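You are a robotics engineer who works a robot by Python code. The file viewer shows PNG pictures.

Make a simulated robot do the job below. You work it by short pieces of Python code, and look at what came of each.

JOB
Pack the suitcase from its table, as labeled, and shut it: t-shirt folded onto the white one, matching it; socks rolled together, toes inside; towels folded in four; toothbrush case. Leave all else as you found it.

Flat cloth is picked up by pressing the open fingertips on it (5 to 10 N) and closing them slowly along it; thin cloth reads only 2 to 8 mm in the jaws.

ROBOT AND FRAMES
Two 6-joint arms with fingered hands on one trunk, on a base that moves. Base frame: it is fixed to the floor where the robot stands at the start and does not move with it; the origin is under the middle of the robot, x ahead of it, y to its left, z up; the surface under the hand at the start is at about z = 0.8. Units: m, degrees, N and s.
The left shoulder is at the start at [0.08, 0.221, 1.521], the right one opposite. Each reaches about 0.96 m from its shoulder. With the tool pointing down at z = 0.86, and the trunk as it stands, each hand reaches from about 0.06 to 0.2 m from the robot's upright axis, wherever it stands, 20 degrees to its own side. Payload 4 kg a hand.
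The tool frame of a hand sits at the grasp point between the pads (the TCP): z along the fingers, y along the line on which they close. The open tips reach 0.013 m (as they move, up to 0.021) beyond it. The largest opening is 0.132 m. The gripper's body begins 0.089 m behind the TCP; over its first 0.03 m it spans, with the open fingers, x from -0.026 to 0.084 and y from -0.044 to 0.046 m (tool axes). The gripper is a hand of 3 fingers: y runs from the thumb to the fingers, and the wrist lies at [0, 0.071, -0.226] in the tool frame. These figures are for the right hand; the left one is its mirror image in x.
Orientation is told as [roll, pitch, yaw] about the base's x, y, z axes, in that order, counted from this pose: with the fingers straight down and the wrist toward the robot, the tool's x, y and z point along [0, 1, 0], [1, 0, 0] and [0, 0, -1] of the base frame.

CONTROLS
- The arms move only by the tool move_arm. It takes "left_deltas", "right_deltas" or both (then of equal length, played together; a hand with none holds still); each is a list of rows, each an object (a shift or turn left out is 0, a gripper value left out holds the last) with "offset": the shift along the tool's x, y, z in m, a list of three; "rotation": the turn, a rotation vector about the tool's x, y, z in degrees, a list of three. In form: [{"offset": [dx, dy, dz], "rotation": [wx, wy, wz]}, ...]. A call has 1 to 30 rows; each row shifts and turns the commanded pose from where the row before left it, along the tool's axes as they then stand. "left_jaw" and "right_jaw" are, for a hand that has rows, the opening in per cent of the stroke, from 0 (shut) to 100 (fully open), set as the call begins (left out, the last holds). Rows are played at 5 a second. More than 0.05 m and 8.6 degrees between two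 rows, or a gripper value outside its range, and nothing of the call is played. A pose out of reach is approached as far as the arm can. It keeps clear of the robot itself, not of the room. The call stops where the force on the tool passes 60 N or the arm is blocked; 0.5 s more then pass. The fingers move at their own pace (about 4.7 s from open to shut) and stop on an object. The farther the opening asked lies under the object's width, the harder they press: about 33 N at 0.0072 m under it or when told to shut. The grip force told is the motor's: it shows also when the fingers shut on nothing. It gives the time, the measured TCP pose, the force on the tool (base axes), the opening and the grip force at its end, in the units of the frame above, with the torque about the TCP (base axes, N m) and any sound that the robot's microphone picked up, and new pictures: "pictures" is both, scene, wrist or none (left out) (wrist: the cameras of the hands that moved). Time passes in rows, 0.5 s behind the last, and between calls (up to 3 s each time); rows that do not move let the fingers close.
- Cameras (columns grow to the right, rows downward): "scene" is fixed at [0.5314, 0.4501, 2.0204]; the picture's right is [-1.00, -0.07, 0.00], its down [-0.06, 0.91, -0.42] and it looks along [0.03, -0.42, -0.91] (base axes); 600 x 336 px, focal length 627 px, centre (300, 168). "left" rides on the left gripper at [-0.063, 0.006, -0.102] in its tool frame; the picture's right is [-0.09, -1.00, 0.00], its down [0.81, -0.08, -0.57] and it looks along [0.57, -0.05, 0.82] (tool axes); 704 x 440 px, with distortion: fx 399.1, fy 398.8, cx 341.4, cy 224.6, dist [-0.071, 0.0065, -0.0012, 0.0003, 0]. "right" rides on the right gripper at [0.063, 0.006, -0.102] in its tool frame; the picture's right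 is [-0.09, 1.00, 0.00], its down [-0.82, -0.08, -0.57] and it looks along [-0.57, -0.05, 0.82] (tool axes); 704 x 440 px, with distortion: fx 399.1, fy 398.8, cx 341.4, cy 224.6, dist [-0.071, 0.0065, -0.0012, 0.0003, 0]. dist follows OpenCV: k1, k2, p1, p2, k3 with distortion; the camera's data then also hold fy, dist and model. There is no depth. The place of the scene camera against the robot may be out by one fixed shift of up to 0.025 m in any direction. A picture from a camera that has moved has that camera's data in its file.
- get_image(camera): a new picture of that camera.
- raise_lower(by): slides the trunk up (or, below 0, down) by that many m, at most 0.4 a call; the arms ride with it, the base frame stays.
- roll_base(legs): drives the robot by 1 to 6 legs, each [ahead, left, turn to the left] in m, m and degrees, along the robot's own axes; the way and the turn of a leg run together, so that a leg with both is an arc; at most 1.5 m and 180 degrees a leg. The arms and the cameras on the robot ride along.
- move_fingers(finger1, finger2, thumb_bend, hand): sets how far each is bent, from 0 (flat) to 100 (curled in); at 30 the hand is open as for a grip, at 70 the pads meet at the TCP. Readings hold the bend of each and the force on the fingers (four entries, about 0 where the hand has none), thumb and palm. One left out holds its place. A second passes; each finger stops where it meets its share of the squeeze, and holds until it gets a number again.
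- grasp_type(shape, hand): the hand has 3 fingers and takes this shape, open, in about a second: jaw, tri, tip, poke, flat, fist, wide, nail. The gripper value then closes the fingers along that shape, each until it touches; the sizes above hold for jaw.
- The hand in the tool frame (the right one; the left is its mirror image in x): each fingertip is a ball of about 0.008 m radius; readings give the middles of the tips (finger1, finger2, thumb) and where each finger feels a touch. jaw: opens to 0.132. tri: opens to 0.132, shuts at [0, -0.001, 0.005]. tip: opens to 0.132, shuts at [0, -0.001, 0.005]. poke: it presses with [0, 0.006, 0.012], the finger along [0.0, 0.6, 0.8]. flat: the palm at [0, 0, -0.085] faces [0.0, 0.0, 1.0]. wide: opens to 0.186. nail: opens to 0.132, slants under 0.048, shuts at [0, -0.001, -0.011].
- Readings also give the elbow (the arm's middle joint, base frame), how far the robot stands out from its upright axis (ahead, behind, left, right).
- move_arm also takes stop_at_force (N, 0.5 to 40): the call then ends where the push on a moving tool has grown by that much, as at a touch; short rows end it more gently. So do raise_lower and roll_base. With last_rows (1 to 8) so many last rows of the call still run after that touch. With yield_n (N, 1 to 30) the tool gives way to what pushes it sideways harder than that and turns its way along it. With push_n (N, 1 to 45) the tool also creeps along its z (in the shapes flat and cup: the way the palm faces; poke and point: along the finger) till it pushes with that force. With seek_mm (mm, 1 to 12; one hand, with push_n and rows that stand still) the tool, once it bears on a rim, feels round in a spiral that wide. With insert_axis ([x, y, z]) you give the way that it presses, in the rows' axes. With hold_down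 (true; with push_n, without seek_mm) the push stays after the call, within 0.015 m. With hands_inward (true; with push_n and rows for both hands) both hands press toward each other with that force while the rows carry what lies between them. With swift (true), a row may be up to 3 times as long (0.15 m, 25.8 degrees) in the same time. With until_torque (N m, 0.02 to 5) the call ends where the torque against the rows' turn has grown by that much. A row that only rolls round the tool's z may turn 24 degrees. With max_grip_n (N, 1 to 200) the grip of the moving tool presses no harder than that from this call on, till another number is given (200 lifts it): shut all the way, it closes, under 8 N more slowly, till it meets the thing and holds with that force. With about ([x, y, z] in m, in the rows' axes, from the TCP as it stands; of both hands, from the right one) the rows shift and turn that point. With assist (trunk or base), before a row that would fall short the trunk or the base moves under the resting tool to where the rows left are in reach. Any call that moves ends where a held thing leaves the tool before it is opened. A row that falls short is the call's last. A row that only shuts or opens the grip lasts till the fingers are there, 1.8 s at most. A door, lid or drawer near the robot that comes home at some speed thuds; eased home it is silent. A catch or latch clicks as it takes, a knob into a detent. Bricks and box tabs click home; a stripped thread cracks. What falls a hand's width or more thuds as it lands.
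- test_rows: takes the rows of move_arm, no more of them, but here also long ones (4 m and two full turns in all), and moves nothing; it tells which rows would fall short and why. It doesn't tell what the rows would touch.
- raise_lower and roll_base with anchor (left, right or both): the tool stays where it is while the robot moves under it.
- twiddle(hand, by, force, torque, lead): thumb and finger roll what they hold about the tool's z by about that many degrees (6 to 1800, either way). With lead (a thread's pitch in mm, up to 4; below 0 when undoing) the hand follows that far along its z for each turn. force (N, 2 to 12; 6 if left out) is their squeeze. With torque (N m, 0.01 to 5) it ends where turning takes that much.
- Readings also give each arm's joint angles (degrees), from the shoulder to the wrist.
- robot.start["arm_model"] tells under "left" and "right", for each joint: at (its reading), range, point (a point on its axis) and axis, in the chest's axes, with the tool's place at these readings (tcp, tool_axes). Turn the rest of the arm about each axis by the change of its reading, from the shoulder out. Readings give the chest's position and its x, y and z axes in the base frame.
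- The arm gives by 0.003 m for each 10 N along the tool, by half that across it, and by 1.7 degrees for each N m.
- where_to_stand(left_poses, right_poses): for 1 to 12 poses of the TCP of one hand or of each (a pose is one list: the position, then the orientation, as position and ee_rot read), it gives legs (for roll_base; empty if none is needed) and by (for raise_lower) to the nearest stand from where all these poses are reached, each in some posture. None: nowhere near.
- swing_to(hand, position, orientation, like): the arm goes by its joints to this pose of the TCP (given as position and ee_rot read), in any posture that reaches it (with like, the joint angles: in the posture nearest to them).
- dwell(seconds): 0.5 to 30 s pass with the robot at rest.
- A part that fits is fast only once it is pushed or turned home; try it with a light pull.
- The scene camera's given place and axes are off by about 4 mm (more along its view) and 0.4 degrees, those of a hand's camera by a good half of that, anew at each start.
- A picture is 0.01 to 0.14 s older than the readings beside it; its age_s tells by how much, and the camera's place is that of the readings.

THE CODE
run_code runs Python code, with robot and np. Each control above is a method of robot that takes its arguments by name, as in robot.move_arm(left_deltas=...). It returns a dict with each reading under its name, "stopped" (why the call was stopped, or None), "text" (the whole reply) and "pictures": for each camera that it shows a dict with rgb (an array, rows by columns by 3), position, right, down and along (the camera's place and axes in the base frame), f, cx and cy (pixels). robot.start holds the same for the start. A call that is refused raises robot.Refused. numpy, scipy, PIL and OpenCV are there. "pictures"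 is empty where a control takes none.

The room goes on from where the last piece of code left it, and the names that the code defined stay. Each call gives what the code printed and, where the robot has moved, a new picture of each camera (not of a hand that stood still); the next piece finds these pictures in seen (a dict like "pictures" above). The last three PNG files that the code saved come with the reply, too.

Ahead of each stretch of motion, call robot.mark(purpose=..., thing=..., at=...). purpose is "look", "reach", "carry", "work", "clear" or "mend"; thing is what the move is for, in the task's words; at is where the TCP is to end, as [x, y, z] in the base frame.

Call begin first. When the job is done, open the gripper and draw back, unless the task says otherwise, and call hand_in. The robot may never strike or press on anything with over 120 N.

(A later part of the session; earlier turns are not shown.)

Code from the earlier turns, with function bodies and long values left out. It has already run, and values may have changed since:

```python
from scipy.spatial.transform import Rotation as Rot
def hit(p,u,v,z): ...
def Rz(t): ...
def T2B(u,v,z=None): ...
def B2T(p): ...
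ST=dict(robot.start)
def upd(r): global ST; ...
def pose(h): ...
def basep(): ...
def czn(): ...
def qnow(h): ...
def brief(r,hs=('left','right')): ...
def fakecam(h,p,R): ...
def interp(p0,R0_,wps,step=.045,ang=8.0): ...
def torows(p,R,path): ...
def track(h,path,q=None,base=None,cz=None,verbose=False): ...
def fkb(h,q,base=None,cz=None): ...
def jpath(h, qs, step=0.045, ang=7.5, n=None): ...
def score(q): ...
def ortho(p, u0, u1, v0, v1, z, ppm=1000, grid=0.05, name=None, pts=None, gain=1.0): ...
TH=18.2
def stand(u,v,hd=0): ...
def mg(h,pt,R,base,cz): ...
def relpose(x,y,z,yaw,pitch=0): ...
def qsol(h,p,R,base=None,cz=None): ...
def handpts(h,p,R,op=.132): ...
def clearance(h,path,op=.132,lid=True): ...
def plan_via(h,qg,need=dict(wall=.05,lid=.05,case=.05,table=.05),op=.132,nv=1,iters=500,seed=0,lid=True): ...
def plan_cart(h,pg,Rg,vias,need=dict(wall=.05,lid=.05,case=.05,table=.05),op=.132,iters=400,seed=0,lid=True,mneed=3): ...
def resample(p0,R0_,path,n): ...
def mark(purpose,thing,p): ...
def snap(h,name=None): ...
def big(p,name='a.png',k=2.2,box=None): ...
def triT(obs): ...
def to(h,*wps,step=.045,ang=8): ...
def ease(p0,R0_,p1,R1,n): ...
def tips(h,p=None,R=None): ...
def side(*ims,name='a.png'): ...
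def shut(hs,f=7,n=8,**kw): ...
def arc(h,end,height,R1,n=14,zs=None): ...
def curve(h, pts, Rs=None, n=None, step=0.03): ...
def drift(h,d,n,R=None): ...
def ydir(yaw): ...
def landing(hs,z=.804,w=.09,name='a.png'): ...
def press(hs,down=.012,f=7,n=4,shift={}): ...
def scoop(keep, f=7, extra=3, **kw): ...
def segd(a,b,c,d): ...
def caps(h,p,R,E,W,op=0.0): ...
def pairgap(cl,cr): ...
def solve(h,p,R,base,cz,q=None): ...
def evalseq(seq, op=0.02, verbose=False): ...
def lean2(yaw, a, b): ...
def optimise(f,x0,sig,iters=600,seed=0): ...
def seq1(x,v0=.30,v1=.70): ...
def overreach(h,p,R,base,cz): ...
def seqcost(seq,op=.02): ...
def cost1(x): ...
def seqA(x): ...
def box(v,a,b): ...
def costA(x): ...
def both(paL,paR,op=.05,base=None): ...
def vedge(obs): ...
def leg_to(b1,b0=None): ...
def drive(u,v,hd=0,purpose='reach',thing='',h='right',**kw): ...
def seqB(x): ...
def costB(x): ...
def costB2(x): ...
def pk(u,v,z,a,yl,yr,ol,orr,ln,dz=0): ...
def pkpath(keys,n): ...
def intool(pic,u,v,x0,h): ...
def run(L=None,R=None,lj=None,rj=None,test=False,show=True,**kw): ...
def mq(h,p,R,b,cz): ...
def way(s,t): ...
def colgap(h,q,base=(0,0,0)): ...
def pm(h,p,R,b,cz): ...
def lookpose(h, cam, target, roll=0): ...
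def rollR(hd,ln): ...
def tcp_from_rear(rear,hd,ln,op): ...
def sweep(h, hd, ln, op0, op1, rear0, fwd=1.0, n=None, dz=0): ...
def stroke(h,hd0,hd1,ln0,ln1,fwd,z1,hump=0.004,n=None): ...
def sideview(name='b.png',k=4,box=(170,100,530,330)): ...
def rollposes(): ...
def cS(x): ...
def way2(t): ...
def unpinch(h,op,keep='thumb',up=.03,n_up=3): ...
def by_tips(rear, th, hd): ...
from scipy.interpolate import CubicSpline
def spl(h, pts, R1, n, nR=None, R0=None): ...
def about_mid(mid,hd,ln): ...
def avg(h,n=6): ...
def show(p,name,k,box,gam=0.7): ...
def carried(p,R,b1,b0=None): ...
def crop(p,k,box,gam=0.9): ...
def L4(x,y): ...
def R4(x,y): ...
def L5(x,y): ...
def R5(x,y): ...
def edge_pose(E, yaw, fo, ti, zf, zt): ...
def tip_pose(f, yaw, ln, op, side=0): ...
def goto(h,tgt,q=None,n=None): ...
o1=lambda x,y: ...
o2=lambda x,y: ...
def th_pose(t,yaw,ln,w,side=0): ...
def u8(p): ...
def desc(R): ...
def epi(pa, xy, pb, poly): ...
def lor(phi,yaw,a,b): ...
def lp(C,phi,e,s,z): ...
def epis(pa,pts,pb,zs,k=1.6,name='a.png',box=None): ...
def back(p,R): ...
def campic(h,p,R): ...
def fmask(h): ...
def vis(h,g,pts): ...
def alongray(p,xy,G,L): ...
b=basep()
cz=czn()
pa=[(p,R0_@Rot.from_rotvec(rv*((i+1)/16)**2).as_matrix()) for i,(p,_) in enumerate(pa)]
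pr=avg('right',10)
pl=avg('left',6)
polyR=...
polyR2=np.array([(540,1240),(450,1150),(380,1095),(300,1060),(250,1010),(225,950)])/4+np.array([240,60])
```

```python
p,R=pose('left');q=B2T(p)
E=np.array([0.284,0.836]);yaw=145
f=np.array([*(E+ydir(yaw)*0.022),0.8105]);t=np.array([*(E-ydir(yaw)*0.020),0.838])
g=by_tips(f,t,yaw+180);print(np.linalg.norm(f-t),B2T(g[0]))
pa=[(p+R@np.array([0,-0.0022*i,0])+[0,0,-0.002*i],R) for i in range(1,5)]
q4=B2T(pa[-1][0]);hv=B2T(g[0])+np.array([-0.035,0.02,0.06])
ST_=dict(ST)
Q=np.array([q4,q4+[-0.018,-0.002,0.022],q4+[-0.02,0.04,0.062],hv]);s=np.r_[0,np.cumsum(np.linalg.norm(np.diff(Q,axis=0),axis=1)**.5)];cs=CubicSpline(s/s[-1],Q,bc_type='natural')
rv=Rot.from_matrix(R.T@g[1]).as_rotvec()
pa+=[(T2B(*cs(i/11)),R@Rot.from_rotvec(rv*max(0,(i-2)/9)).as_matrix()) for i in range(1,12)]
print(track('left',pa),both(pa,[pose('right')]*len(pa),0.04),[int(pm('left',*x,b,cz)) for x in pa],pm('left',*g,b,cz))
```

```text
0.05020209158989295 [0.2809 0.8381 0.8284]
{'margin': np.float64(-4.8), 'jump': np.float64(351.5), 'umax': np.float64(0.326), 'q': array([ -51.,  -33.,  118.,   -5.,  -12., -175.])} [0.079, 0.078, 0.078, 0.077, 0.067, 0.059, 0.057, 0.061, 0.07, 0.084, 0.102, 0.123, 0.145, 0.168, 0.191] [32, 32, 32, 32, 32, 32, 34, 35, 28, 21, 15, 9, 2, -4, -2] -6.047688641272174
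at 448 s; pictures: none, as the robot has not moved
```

```python
for yaw in(105,120,135,150):
    for ln in(10,20,30):
        s=''
        for sd in(-15,0,15):
            g=tip_pose([*(E+ydir(yaw)*0.022),0.8105],yaw,ln,0.034,sd);o=solve('left',*g,b,cz,qnow('left'));s+=' %s %d |'%(o[0].round(0),pm('left',*g,b,cz))
        print(yaw,ln,s)
```

```text
105 10  [-45. -16. 104.  36. -48. 113.] 32 | [-37. -10. 100.  43. -63. 116.] 30 | [-32.  -2.  92.  50. -74. 121.] 32 |
105 20  [-38. -19. 103.  55. -47.  94.] 31 | [-32. -12.  99.  57. -61. 104.] 29 | [-27.  -5.  92.  61. -72. 113.] 31 |
105 30  [-31. -20. 100.  73. -53.  76.] 29 | [-26. -14.  97.  71. -63.  92.] 27 | [-22.  -8.  90.  72. -72. 104.] 29 |
120 10  [-51. -17. 105.  15. -38. 142.] 30 | [-41. -13. 103.  34. -50. 134.] 31 | [-33.  -7.  96.  46. -62. 133.] 30 |
120 20  [-47. -21. 105.  37. -30. 120.] 26 | [-37. -17. 103.  50. -45. 118.] 30 | [-29. -11.  97.  58. -57. 122.] 28 |
120 30  [-41. -24. 103.  70. -29.  87.] 25 | [-32. -20. 101.  70. -43.  99.] 29 | [-25. -14.  96.  72. -55. 109.] 27 |
135 10  [-58. -15. 104. -13. -38. 177.] -4 | [-46. -14. 104.  16. -42. 159.] 13 | [-36. -11. 100.  37. -50. 148.] 23 |
135 20  [-56. -20. 105. -10. -23. 174.] -2 | [-44. -19. 105.  29. -30. 147.] 25 | [-33. -16. 101.  50. -41. 136.] 30 |
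135 30  [-54. -24. 103.   6.  -8. 158.] 5 | [-42. -23. 103.  57. -20. 118.] 17 | [-31. -20. 100.  70. -34. 117.] 29 |
150 10  [-63. -13. 101. 147.  46.  25.] 16 | [ -52.  -15.  104.   -8.  -40. -169.] 2 | [-40. -15. 103.  21. -40. 172.] 0 |
150 20  [-64. -18. 102. 135.  35.  36.] 27 | [-53. -20. 105. 165.  27.  18.] 9 | [-41. -20. 104.  26. -26. 167.] 4 |
150 30  [-65. -22. 101. 113.  27.  58.] 23 | [-54. -24. 104. 141.  13.  42.] 10 | [-42. -24. 103.  44. -12. 150.] 8 |
at 448 s; pictures: none, as the robot has not moved
```

```python
yaw=132
g=tip_pose([*(E+ydir(yaw)*0.022),0.813],yaw,22,0.034,10)
pa=[(p+R@np.array([0,-0.0022*i,0])+[0,0,-0.002*i],R) for i in range(1,5)]
hv=B2T(g[0])+np.array([-0.008,0.012,0.062])
Q=np.array([q4,q4+[-0.016,-0.002,0.022],q4+[-0.01,0.04,0.062],hv]);s=np.r_[0,np.cumsum(np.linalg.norm(np.diff(Q,axis=0),axis=1)**.5)];cs=CubicSpline(s/s[-1],Q,bc_type='natural')
rv=Rot.from_matrix(R.T@g[1]).as_rotvec()
pa+=[(T2B(*cs(i/11)),R@Rot.from_rotvec(rv*max(0,(i-2)/9)).as_matrix()) for i in range(1,12)]
t_=track('left',pa);print(t_,[int(pm('left',*x,b,cz)) for x in pa]);assert t_['margin']>8
mark('mend','pink towel',pa[-1][0])
r=run(L=pa,lj=26)
pl=avg('left',4); pr=avg('right',4)
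big(u8(pl),'l.png',1.6); show(pr,'a.png',3.5,(180,60,480,440),gam=0.9)
```

```text
{'margin': np.float64(30.1), 'jump': np.float64(5.5), 'umax': np.float64(0.357), 'q': array([-33., -20., 115.,  44., -47., 139.])} [32, 32, 32, 32, 32, 32, 33, 34, 34, 32, 31, 30, 30, 30, 30]
t 451.4 stopped None base [-0.3106, 0.7674, 33.2] cz 1.442
  left T [0.2767 0.8502 0.8889] rpy [10.9, 21.8, 154.3] F [-0.5, 0.1, -0.4] open 0.0335 grip 0.1 q [-33.3, -20.4, 0.0, 115.3, 44.2, -46.6, 139.8]
at 451 s; pictures: scene, left, l.png, a.png
```

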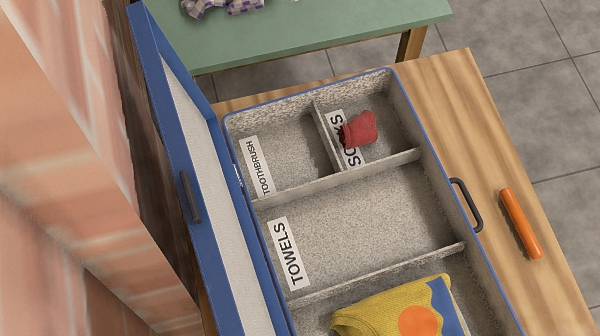

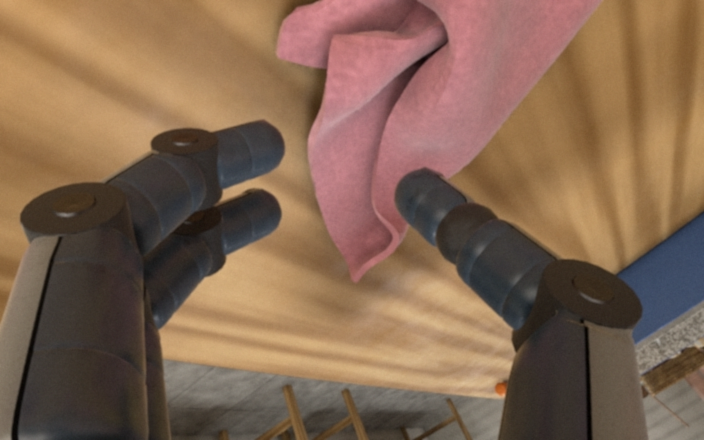

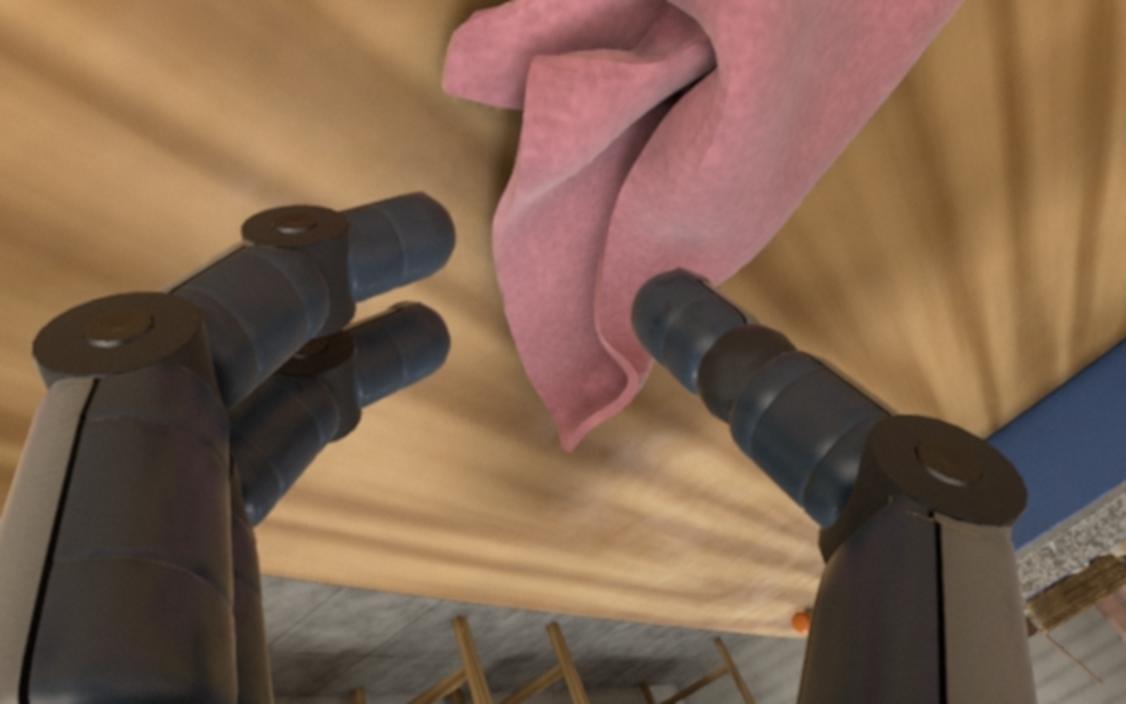

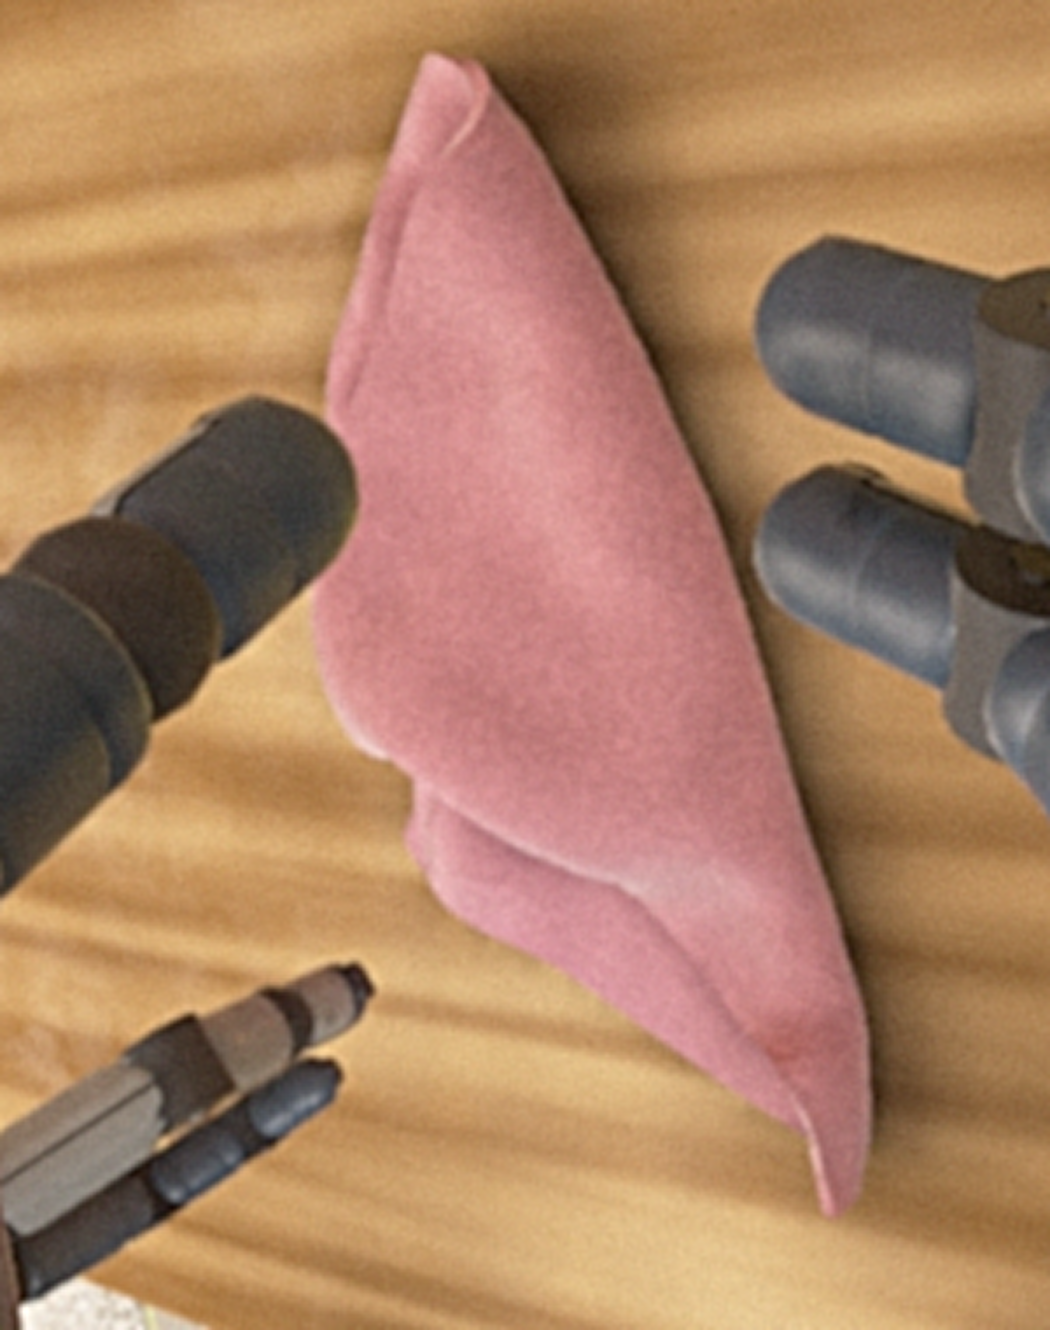

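```python
pl=avg('left',10)
show(pl,'b.png',5,(250,0,480,180),gam=0.85)
for xy in[(445,88),(455,35),(515,2),(520,107),(530,60),(495,230),(570,447),(715,60),(600,330)]:
    print(xy,[B2T(hit(pl,xy[0]/1.6,xy[1]/1.6,z)).round(3).tolist() for z in(0.805,0.82,0.835)])
print(triT([(pl,570/1.6,447/1.6),(pr,180+833/3.5,60+1213/3.5)]))
ortho(u8(pl),0.18,0.45,0.68,0.95,0.81,ppm=3000,name='a.png',grid=0.02)
```

```text
(445, 88) [[0.285, 0.855, 0.805], [0.287, 0.862, 0.82], [0.289, 0.869, 0.835]]
(455, 35) [[0.296, 0.863, 0.805], [0.297, 0.869, 0.82], [0.298, 0.876, 0.835]]
(515, 2) [[0.312, 0.857, 0.805], [0.312, 0.864, 0.82], [0.311, 0.871, 0.835]]
(520, 107) [[0.295, 0.835, 0.805], [0.296, 0.844, 0.82], [0.297, 0.853, 0.835]]
(530, 60) [[0.306, 0.843, 0.805], [0.306, 0.851, 0.82], [0.306, 0.86, 0.835]]
(495, 230) [[0.263, 0.809, 0.805], [0.267, 0.821, 0.82], [0.271, 0.832, 0.835]]
(570, 447) [[0.2, 0.681, 0.805], [0.21, 0.705, 0.82], [0.219, 0.728, 0.835]]
(715, 60) [[0.347, 0.8, 0.805], [0.343, 0.812, 0.82], [0.34, 0.824, 0.835]]
(600, 330) [[0.257, 0.736, 0.805], [0.262, 0.755, 0.82], [0.266, 0.773, 0.835]]
(array([0.2167, 0.7214, 0.831 ]), [0.0001, 0.0001])
at 451 s; pictures: b.png, a.png
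```

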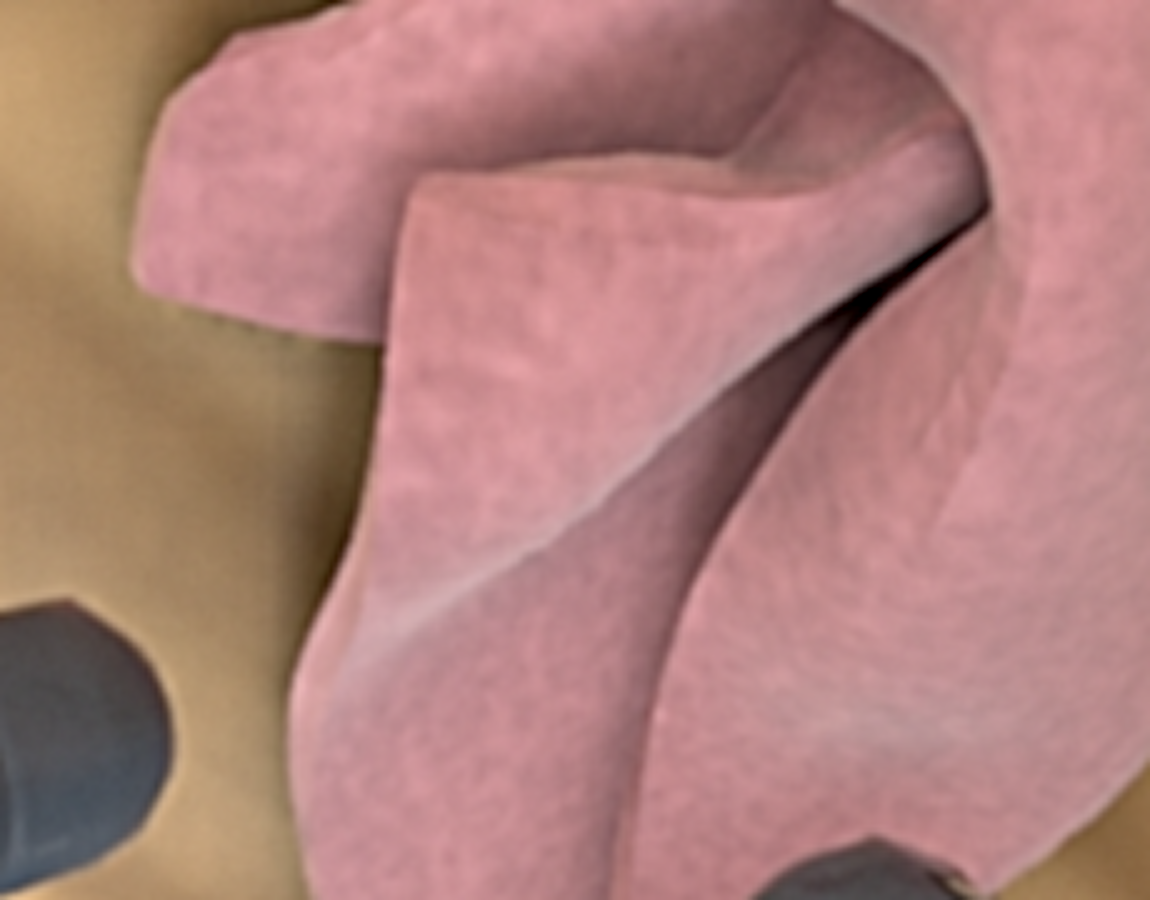

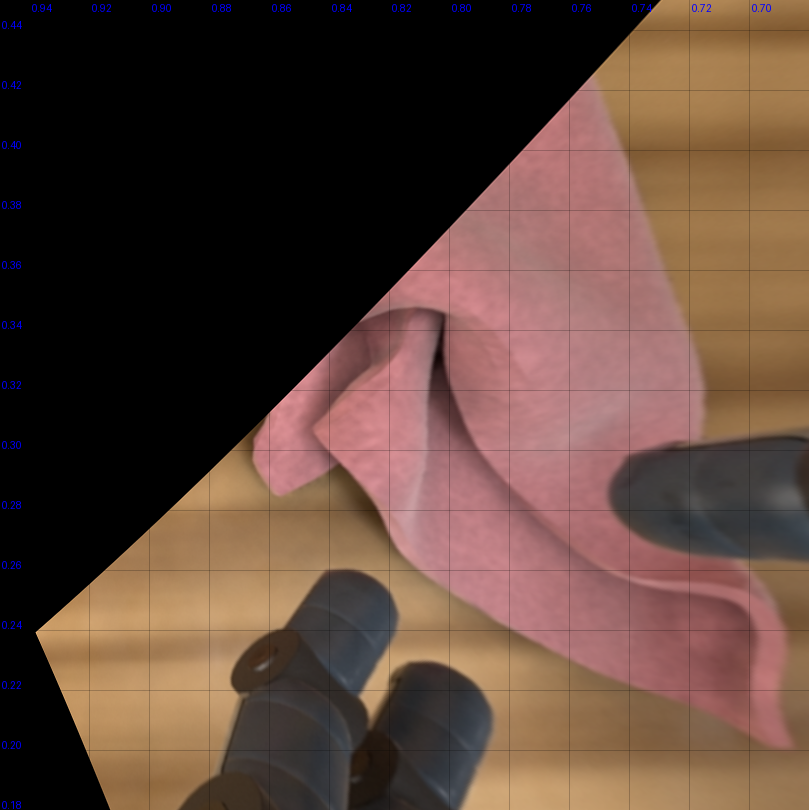

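```python
pr=avg('right',10)
low=np.array([(833,1213),(812,1150),(800,1120),(740,1085),(650,1020),(560,965),(470,925),(430,880)])/3.5+np.array([180,60])
up=np.array([(833,1213),(820,1170),(808,1130),(790,1090),(750,1040),(690,960),(635,895),(560,870),(470,820)])/3.5+np.array([180,60])
for xy in[(555,428),(540,405),(520,360),(505,300),(495,230)]: print('low',xy,epi(pl,(xy[0]/1.6,xy[1]/1.6),pr,low))
for xy in[(585,428),(605,412),(626,395),(630,378),(612,352),(597,325),(600,280),(615,205)]: print('up',xy,epi(pl,(xy[0]/1.6,xy[1]/1.6),pr,up))
side(crop(pl,7,(300,170,430,300)),crop(pr,7,(350,310,450,430)),name='a.png')
```

```text
low (555, 428) (array([0.2165, 0.7263, 0.822 ]), np.float64(0.0))
low (540, 405) (array([0.2173, 0.7321, 0.812 ]), np.float64(0.2))
low (520, 360) (array([0.2252, 0.7492, 0.8005]), np.float64(0.1))
low (505, 300) (array([0.244 , 0.7815, 0.8025]), np.float64(0.1))
low (495, 230) (array([0.2639, 0.8125, 0.809 ]), np.float64(0.0))
up (585, 428) (array([0.228 , 0.7251, 0.8305]), np.float64(0.3))
up (605, 412) (array([0.2396, 0.7275, 0.832 ]), np.float64(0.3))
up (626, 395) (array([0.2515, 0.7308, 0.834 ]), np.float64(0.2))
up (630, 378) (array([0.2577, 0.736 , 0.8325]), np.float64(0.3))
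up (612, 352) (array([0.259 , 0.7447, 0.824 ]), np.float64(0.1))
up (597, 325) (array([0.2617, 0.7537, 0.8165]), np.float64(0.1))
up (600, 280) (array([0.2745, 0.767 , 0.8125]), np.float64(0.1))
up (615, 205) (array([0.2965, 0.7913, 0.8145]), np.float64(0.0))
at 451 s; pictures: a.png
```

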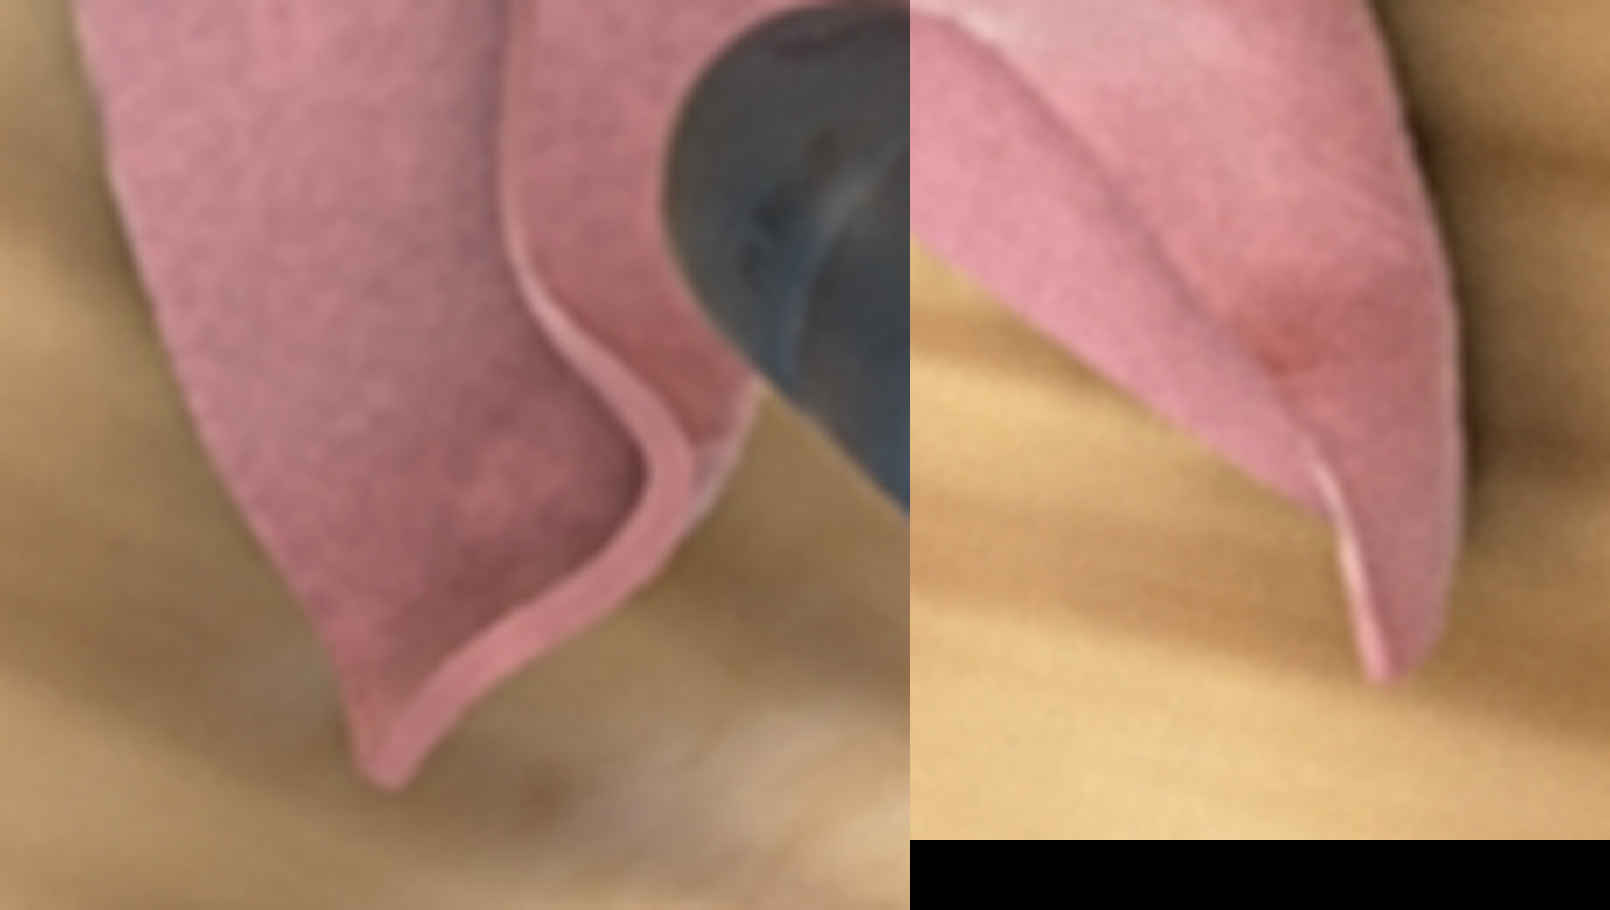

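```python
for yaw,a,bb in[(-78,25,0),(-78,18,0),(-85,20,0),(-85,20,-8),(-95,20,0)]:
    R=lean2(yaw,a,bb);p=T2B(0.234,0.727,0.817)-R@np.array([0,0,.005]);o=solve('right',p,R,b,cz,qnow('right'))
    print(yaw,a,bb,o[0].round(0),int(pm('right',p,R,b,cz)),both([pose('left')],[(p,R)],0.036))
```

```text
-78 25 0 [ -4. -46. 122.  40. -55.  70.] 17 [0.071]
-78 18 0 [  1. -43. 122.  39. -67.  74.] 12 [0.067]
-85 20 0 [ -1. -45. 122.  41. -58.  77.] 14 [0.064]
-85 20 -8 [-19. -43. 123.  23. -51. 102.] 22 [0.059]
-95 20 0 [ -3. -46. 122.  43. -49.  84.] 16 [0.059]
at 451 s; pictures: none, as the robot has not moved
```

```python
R=lean2(-80,24,-2);p=T2B(0.234,0.727,0.817)-R@np.array([0,0,.005]);gR=(p,R)
hv=B2T(p-R[:,2]*0.05)
pa=spl('right',[(0.31,0.695,0.96),hv],R,12)
t_=track('right',pa);print(t_,min(both([pose('left')]*12,pa,0.036)),[int(pm('right',*x,b,cz)) for x in pa]);assert t_['margin']>5
mark('reach','pink towel',hv*0+pa[-1][0])
r=run(R=pa,rj=24)
pl=avg('left',4); pr=avg('right',4)
big(u8(pl),'l.png',1.6); big(u8(pr),'r.png',1.6);print(tips('right'))
```

```text
{'margin': np.float64(8.8), 'jump': np.float64(17.7), 'umax': np.float64(0.514), 'q': array([-18., -51., 131.,  31., -51.,  91.])} 0.075 [11, 10, -1, -11, -17, -22, -22, -22, -20, -7, 13, 14]
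t 453.0 stopped None base [-0.3106, 0.7674, 33.2] cz 1.442
  right T [0.3573 0.6889 0.9894] rpy [22.6, 13.8, -67.6] F [-0.2, 0.9, 0.6] open 0.031 grip 0.1 q [34.1, -23.8, 0.0, 135.6, 60.4, -103.9, 81.0]
[[0.372  0.6678 0.984 ]
 [0.3498 0.6667 0.9754]
 [0.3572 0.7141 0.9918]]
at 453 s; pictures: scene, right, l.png, r.png
```

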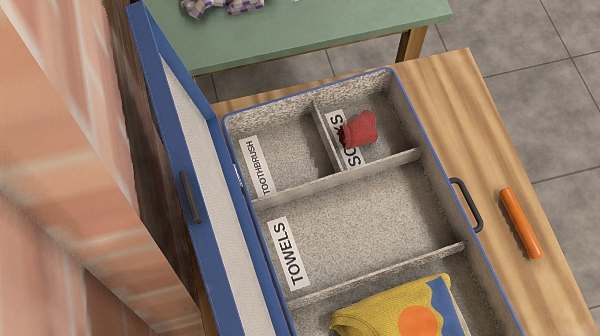

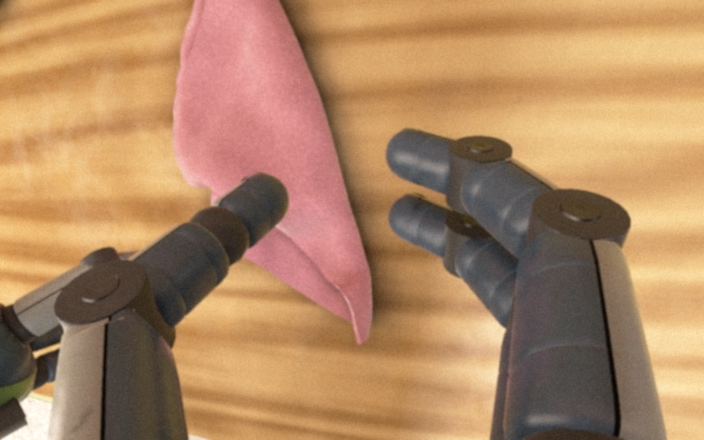

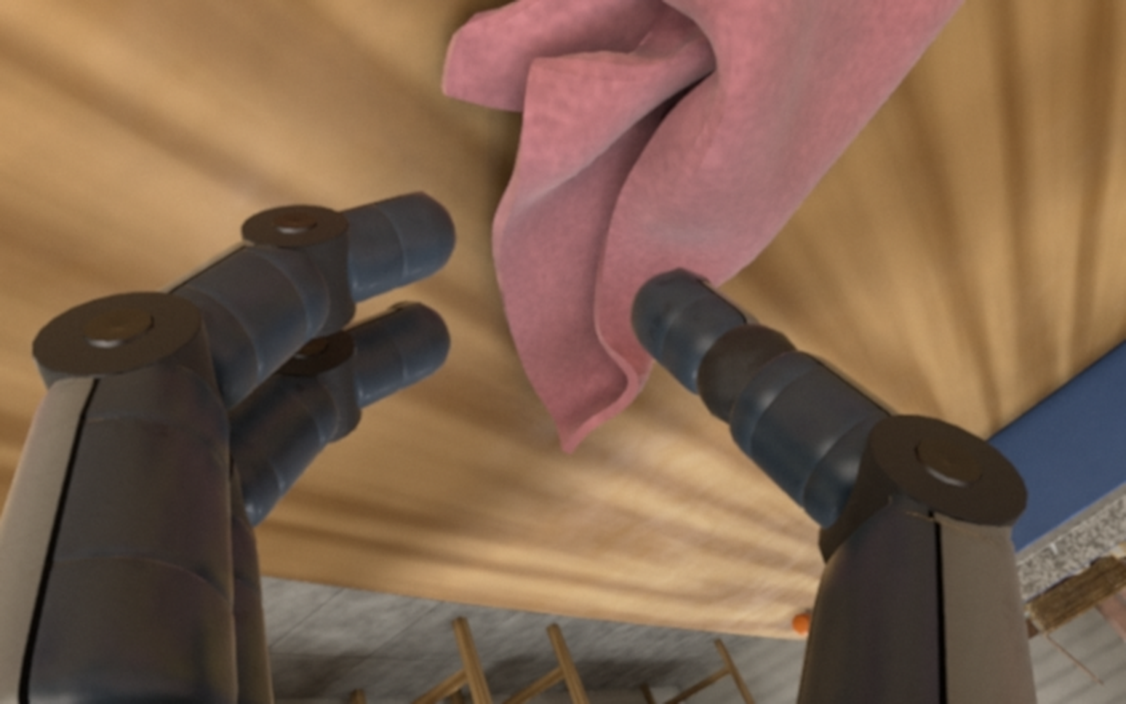

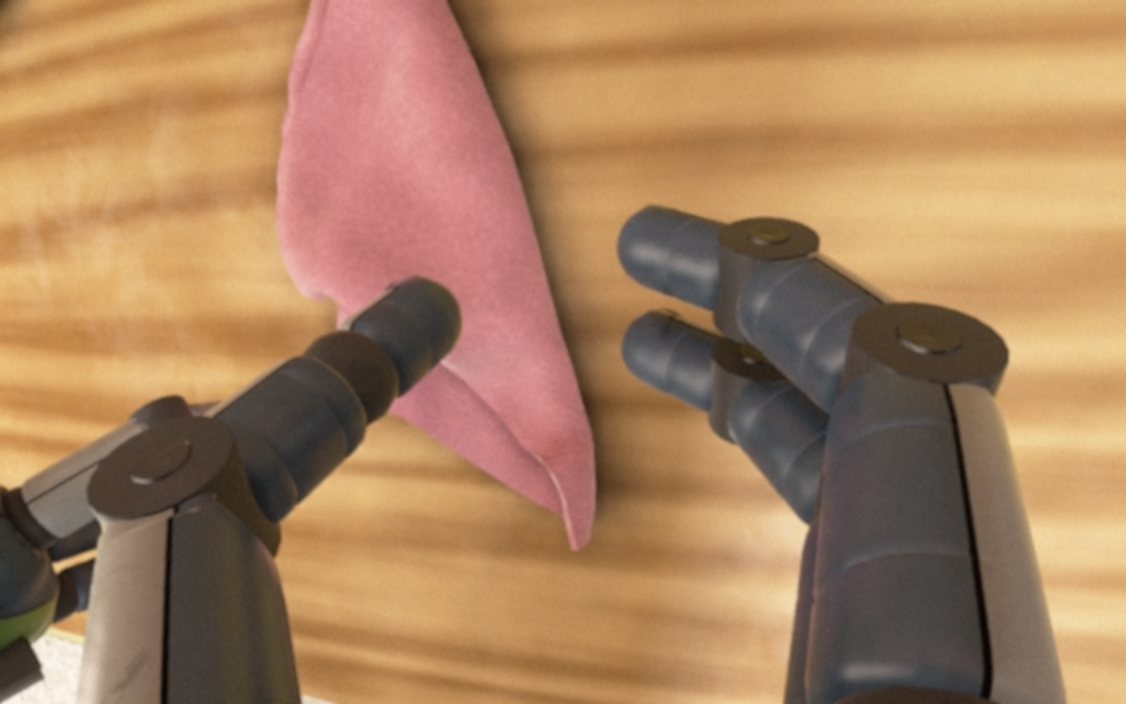

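```python
print(r['text'][-600:])
def pms(h,pa): return [int(pm(h,*x,basep(),czn())) for x in pa]
tgt=(T2B(*hv),gR[1])
qg=solve('right',*tgt,b,cz,qnow('right'))[0]
pa=jpath('right',[[12,-28,130,48,-85,82],qg])
m=len(pa);dp=tgt[0]-pa[-1][0];pa=[(p+dp*(i+1)/m,R) for i,(p,R) in enumerate(pa)]
print(m,pms('right',pa),both([pose('left')]*m,pa,0.036));print([B2T(x[0]).round(3).tolist() for x in pa])
print(run(R=pa,test=True))
```

```text
.0043], [0.0002, -0.025, 0.0041]]
right_joint angles: [34.1, -23.8, 0.0, 135.6, 60.4, -103.9, 81.0]
right_elbow: [-0.243, 0.629, 1.084]
right hand out of reach, approached as far as the arm can: row 5 (row 5: the arm would meet the robot's body; short by 0.023 m and 2.0 degrees)
right joints allow a turn about the tool's z of: [0.0, -10.0]
trunk travel left (down, up): [-0.695, 0.145]
robot x, y, heading: [-0.3106, 0.7674, 33.2]
stands out: [0.41, 0.29, 0.34, 0.41]
chest position: [-0.3129, 0.7689, 1.442]
chest axes: [[0.8381, 0.5456, -0.0009], [-0.5456, 0.8381, 0.0003], [0.0009, 0.0002, 1.0]]
6 [-6, 1, 7, 15, 16, 14] [0.07, 0.028, 0.004, 0.02, 0.049, 0.081]
[[0.356, 0.718, 0.961], [0.348, 0.745, 0.932], [0.319, 0.756, 0.909], [0.283, 0.757, 0.89], [0.246, 0.749, 0.876], [0.212, 0.729, 0.867]]
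right hand would fall short: row 1, 2, 3, 4, 5, 6 (row 1: the arm would meet the robot's body; short by 0.041 m and 3.0 degrees; another posture of the arm reaches the last pose; with assist the robot looks for a place from which the rows are in reach)
right fingertips at the last pose, as now bent (base frame): [[-0.004, 0.743, 0.869], [-0.022, 0.732, 0.86], [-0.035, 0.78, 0.86]]
False
at 453 s; pictures: scene
```

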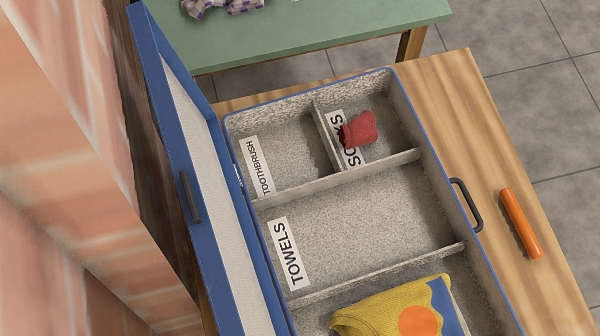

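```python
def plan(h,tgt,other=None,n=10,N=400,op=0.036,sp=0.05,sa=20,seed=0,zmin=None,want=10,wg=0.03):
    # one via point (place and turn), searched for margin; short ways preferred
    rng=np.random.default_rng(seed);p0,R0_=pose(h);rv=Rot.from_matrix(R0_.T@tgt[1]).as_rotvec();best=None;x0=np.zeros(6)
    def mk(x): return [(p0+(tgt[0]-p0)*s+x[:3]*np.sin(np.pi*s),Rot.from_rotvec(np.radians(x[3:])*np.sin(np.pi*s)).as_matrix()@R0_@Rot.from_rotvec(rv*s).as_matrix()) for s in np.arange(1,n+1)/n]
    def sc(x):
        pa=mk(x);m=np.array(pms(h,pa),float);c=np.maximum(0,want-m).sum()
        if other is not None and m.min()>-25:
            ot=other if isinstance(other,list) else [other]*n
            g=both(pa,ot,op) if h=='left' else both(ot,pa,op)
            c+=999 if isinstance(g,str) else 600*np.maximum(0,wg-np.array(g)).sum()
        elif other is not None: c+=100
        if zmin: c+=600*sum(max(0,zmin-q[0][2]) for q in pa[:-1])
        return c+60*np.linalg.norm(x[:3])+0.1*np.linalg.norm(x[3:])
    best=(sc(x0),x0)
    if best[0]>0:
      for i in range(N):
        k=1-0.8*i/N;x=best[1]+np.r_[rng.normal(0,sp*k/2,3),rng.normal(0,sa*k/2,3)];c=sc(x)
        if c<best[0]: best=(c,x)
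    return mk(best[1]),best
pa,bs=plan('right',tgt,pose('left'),n=10,N=250,zmin=0.87)
print(bs,pms('right',pa),both([pose('left')]*10,pa,0.036));print([B2T(x[0]).round(3).tolist() for x in pa])
print(run(R=pa,test=True))
```

```text
(np.float64(18.706515261286164), array([  0.0422,   0.0232,   0.0048, -41.1222, -13.3208,  20.9175])) [0, 9, 11, 11, 12, 16, 15, 14, 13, 14] [0.086, 0.062, 0.044, 0.037, 0.036, 0.035, 0.035, 0.045, 0.066, 0.081]
[[0.357, 0.696, 0.979], [0.356, 0.702, 0.968], [0.352, 0.708, 0.957], [0.344, 0.713, 0.945], [0.332, 0.718, 0.933], [0.315, 0.721, 0.921], [0.294, 0.724, 0.908], [0.269, 0.726, 0.894], [0.241, 0.728, 0.881], [0.212, 0.729, 0.867]]
every row is in reach
True
at 453 s; pictures: scene
```

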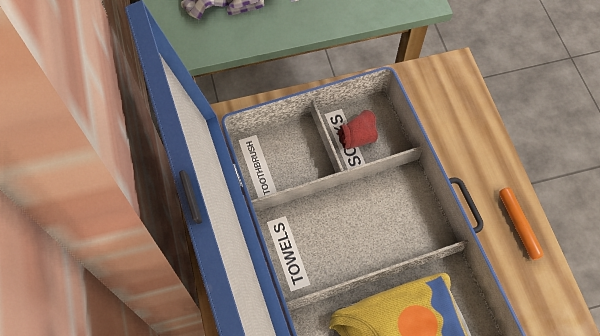

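```python
b0=basep()
for S in[(-0.16,0.64,0),(-0.15,0.66,0),(-0.15,0.68,-5)]:
    b1=stand(*S);print(S,leg_to(b1))
    for h in('left','right'):
        print('  ',h,[int(pm(h,*pose(h),tuple(np.array(b0)+(np.array(b1)-np.array(b0))*s),cz)) for s in np.linspace(0,1,8)])
    print('   P2',int(pm('right',*gR,b1,cz)),int(pm('right',*tgt,b1,cz)),'lift',int(pm('right',T2B(0.26,0.65,0.95),lean2(-95,25,10),b1,cz)),'P1',[int(pm('left',*edge_pose((0.286,0.857),y,0.016,0.032,0.8085,0.812)[:2],b1,cz)) for y in(110,130,150,165)])
    for e,z,a in[(0.2,1.11,30),(0.35,0.97,25),(0.47,0.86,20),(0.38,0.95,25),(0.23,0.82,35)]:
        print('     ',e,z,[int(pm('left',T2B(e,S[1]+0.08,z),lean2(y,a,-15),b1,cz)) for y in(110,135)],[int(pm('right',T2B(e,S[1]-0.18,z),lean2(-y,a,15),b1,cz)) for y in(90,110,135)])
```

```text
(-0.16, 0.64, 0) [-0.12837617470338816, -0.17126078149318633, -14.999999999999998]
   left [30, 27, 24, 18, 14, 12, 13, 17]
   right [-12, -1, 8, 16, 21, 26, 31, 36]
   P2 31 31 lift 23 P1 [29, 24, 19, 16]
      0.2 1.11 [-7, -8] [-4, -6, -12]
      0.35 0.97 [27, 22] [19, 29, 19]
      0.47 0.86 [49, 40] [30, 43, 47]
      0.38 0.95 [33, 28] [21, 34, 28]
      0.23 0.82 [19, 18] [-5, -8, -8]
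(-0.15, 0.66, 0) [-0.11581536194247506, -0.15268414066633895, -14.999999999999998]
   left [30, 27, 24, 20, 15, 11, 10, 12]
   right [-12, -2, 7, 15, 20, 24, 28, 33]
   P2 31 32 lift 21 P1 [28, 21, 17, 11]
      0.2 1.11 [-9, -9] [-5, -10, -16]
      0.35 0.97 [25, 21] [18, 25, 16]
      0.47 0.86 [47, 41] [30, 42, 46]
      0.38 0.95 [31, 26] [21, 33, 24]
      0.23 0.82 [19, 17] [-7, -10, -11]
(-0.15, 0.68, -5) [-0.10753600945310306, -0.13791618922654597, -20.0]
   left [30, 27, 24, 20, 14, 8, 5, 4]
   right [-12, -1, 8, 17, 22, 26, 31, 36]
   P2 31 32 lift 23 P1 [22, 15, 13, 7]
      0.2 1.11 [-11, -11] [-3, -5, -7]
      0.35 0.97 [19, 16] [20, 31, 23]
      0.47 0.86 [45, 41] [31, 44, 48]
      0.38 0.95 [25, 20] [23, 35, 30]
      0.23 0.82 [15, 18] [1, 0, 0]
at 453 s; pictures: none, as the robot has not moved
```

```python
b1=stand(-0.155,0.635,0)
mark('reach','pink towel',pose('right')[0])
r=upd(robot.roll_base(legs=[leg_to(b1)],anchor='both'));brief(r);print(B2T([*basep()[:2],0]),basep()[2]-TH)
b=basep();cz=czn()
pa=spl('right',[(0.275,0.715,0.925),hv],gR[1],9)
print(track('right',pa),pms('right',pa),both([pose('left')]*9,pa,0.036))
```

```text
t 458.3 stopped None base [-0.3529, 0.5532, 17.8] cz 1.442
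  left T [0.2755 0.846  0.8885] rpy [10.8, 21.8, 153.8] F [0.2, 0.6, 0.2] open 0.0335 grip 0.1 q [24.5, -12.0, 0.0, 108.5, 61.2, -82.2, 112.7]
  right T [0.3548 0.6837 0.9898] rpy [22.8, 14.0, -67.7] F [-0.3, 0.1, 0.2] open 0.031 grip 0.1 q [-22.5, 3.1, 0.0, 111.1, 43.5, -74.6, 105.8]
[-0.1625  0.6357  0.    ] -0.3999999999999986
{'margin': np.float64(35.6), 'jump': np.float64(3.2), 'umax': np.float64(0.417), 'q': array([-50.,  -8., 106.,  15., -62., 118.])} [35, 34, 33, 32, 31, 31, 31, 31, 31] [0.091, 0.075, 0.064, 0.059, 0.061, 0.064, 0.069, 0.075, 0.077]
at 458 s; pictures: scene, right, left
```

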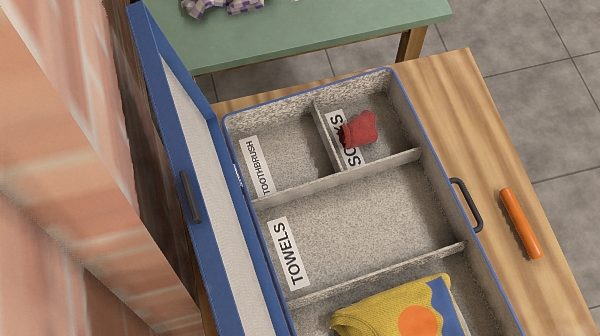

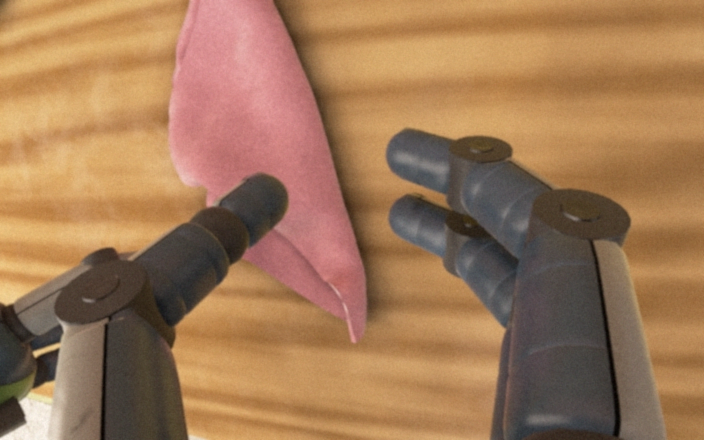

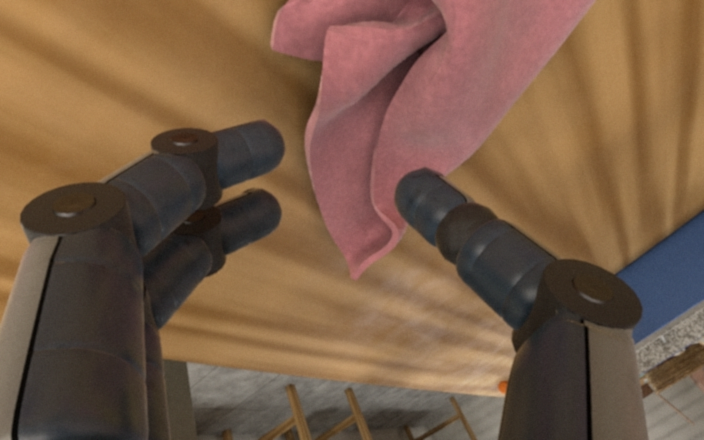

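```python
X,e=triT([(seen['left'],355,278),(seen['right'],355,342)]);print(X,e)
d=X-np.array([0.2167,0.7214,0.831]);d[2]=0;assert np.linalg.norm(d)<0.008
gR=(gR[0]+Rz(TH)@d,gR[1])
pa=spl('right',[(0.25,0.718,0.905),B2T(gR[0]-gR[1][:,2]*0.035),B2T(gR[0])],gR[1],13,nR=8)
print(track('right',pa),pms('right',pa),min(both([pose('left')]*13,pa,0.036)));print([B2T(x[0]).round(3).tolist() for x in pa])
mark('reach','pink towel',gR[0])
r=run(R=pa)
print(tips('right'))
pl=avg('left',3); pr=avg('right',3)
side(crop(pl,3,(250,130,480,330)),crop(pr,2.5,(200,80,500,320)),name='a.png')
```

```text
[0.2151 0.7209 0.8312] [0.0003, 0.0003]
{'margin': np.float64(35.0), 'jump': np.float64(3.6), 'umax': np.float64(0.416), 'q': array([-47.,  -6.,  97.,  18., -55., 113.])} [35, 34, 33, 32, 31, 31, 31, 31, 31, 31, 31, 31, 31] 0.064
[[0.336, 0.69, 0.975], [0.317, 0.697, 0.961], [0.299, 0.703, 0.947], [0.281, 0.708, 0.933], [0.265, 0.714, 0.919], [0.25, 0.718, 0.905], [0.237, 0.722, 0.891], [0.226, 0.725, 0.878], [0.219, 0.727, 0.865], [0.216, 0.728, 0.853], [0.218, 0.728, 0.842], [0.223, 0.728, 0.832], [0.23, 0.727, 0.822]]
t 461.3 stopped None base [-0.3529, 0.5532, 17.8] cz 1.442
  right T [0.2309 0.7263 0.8211] rpy [23.4, -6.0, -63.0] F [-0.3, 1.2, 1.0] open 0.031 grip 0.0 q [-47.7, -6.1, 0.0, 97.4, 18.2, -55.0, 113.0]
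[[0.2473 0.706  0.8237]
 [0.2258 0.7002 0.8151]
 [0.229  0.7508 0.8148]]
at 461 s; pictures: scene, right, a.png
```

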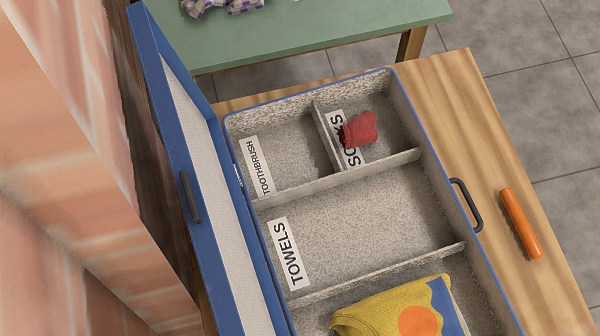

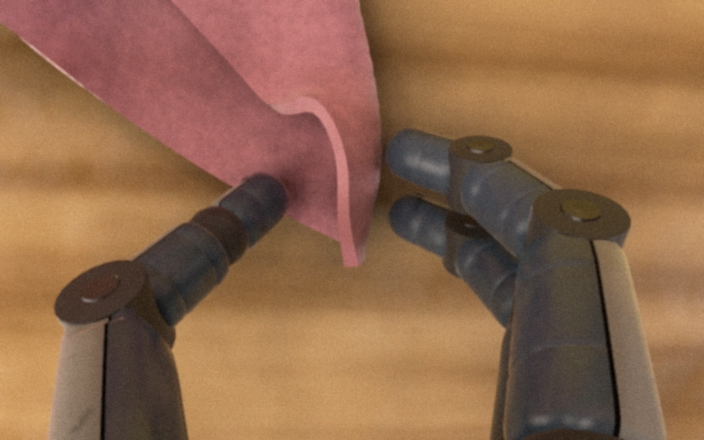

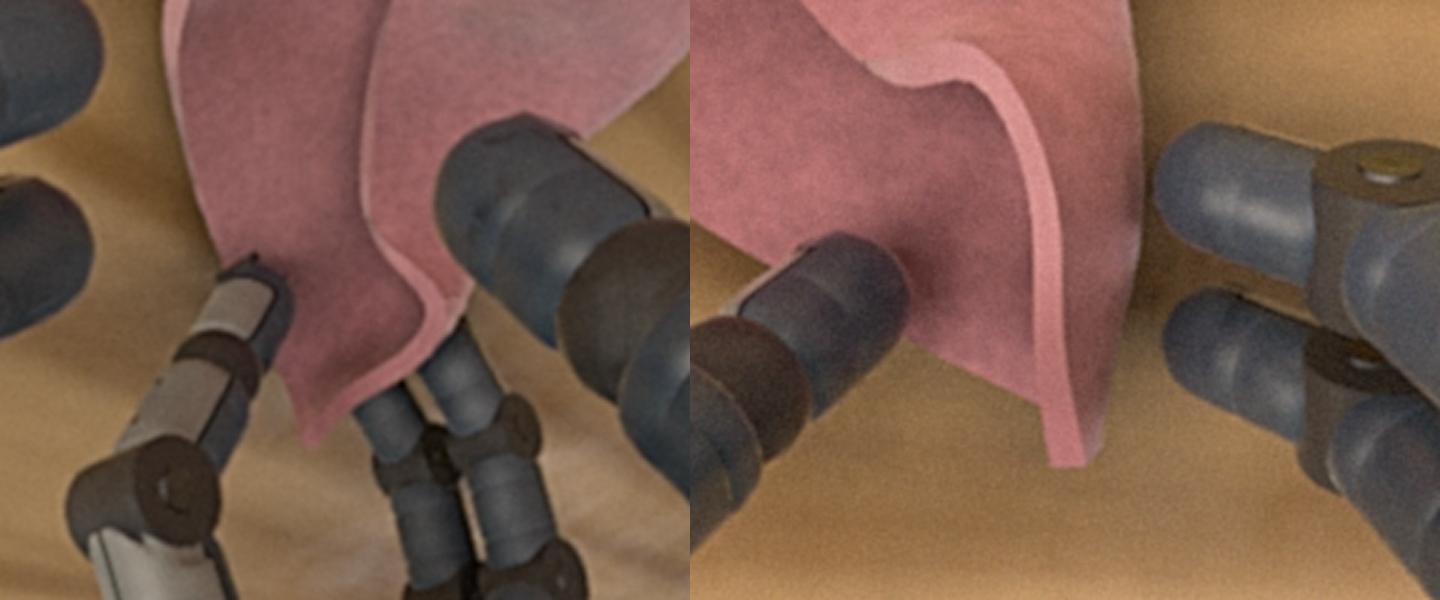

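```python
p,R=pose('right');p1=p+R@np.array([0.002,0.004,0.001])
mark('reach','pink towel',p1)
r=run(R=[(p+(p1-p)*min(1,i/3),R) for i in range(1,7)],rj=0);print(ST['right_fingertips'])
pa=spl('right',[(0.235,0.705,0.87),(0.262,0.655,0.945)],lean2(-100,25,8),10)
print(track('right',pa),pms('right',pa))
mark('work','pink towel',pa[-1][0])
r=run(R=pa);print(ST['right_fingertips'])
pl=avg('left',4); pr=avg('right',4)
big(u8(pl),'l.png',1.6); big(u8(pr),'r.png',1.6)
```

```text
t 463.2 stopped None base [-0.3529, 0.5532, 17.8] cz 1.442
  right T [0.2336 0.7232 0.8217] rpy [23.4, -5.9, -63.0] F [0.2, 1.0, 0.7] open 0.0 grip 11.2 q [-46.9, -6.2, 0.0, 97.6, 18.6, -55.3, 112.3]
[[0.012, 0.0073, 0.0072], [-0.0123, 0.0067, 0.0072], [-0.0003, -0.0106, 0.0066]]
{'margin': np.float64(25.6), 'jump': np.float64(2.6), 'umax': np.float64(0.342), 'q': array([-31., -14., 121.,  30., -58., 117.])} [31, 31, 31, 31, 31, 31, 30, 29, 27, 25]
t 466.1 stopped None base [-0.3529, 0.5532, 17.8] cz 1.442
  right T [0.2619 0.6548 0.9448] rpy [23.7, 11.8, -79.4] F [0.1, 0.9, -0.3] open 0.0 grip 20.4 q [-31.2, -15.0, 0.0, 121.9, 29.3, -58.1, 117.4]
[[0.0109, 0.0054, 0.0059], [-0.0119, 0.0071, 0.0057], [0.0002, -0.0069, 0.0056]]
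at 466 s; pictures: scene, right, l.png, r.png
```

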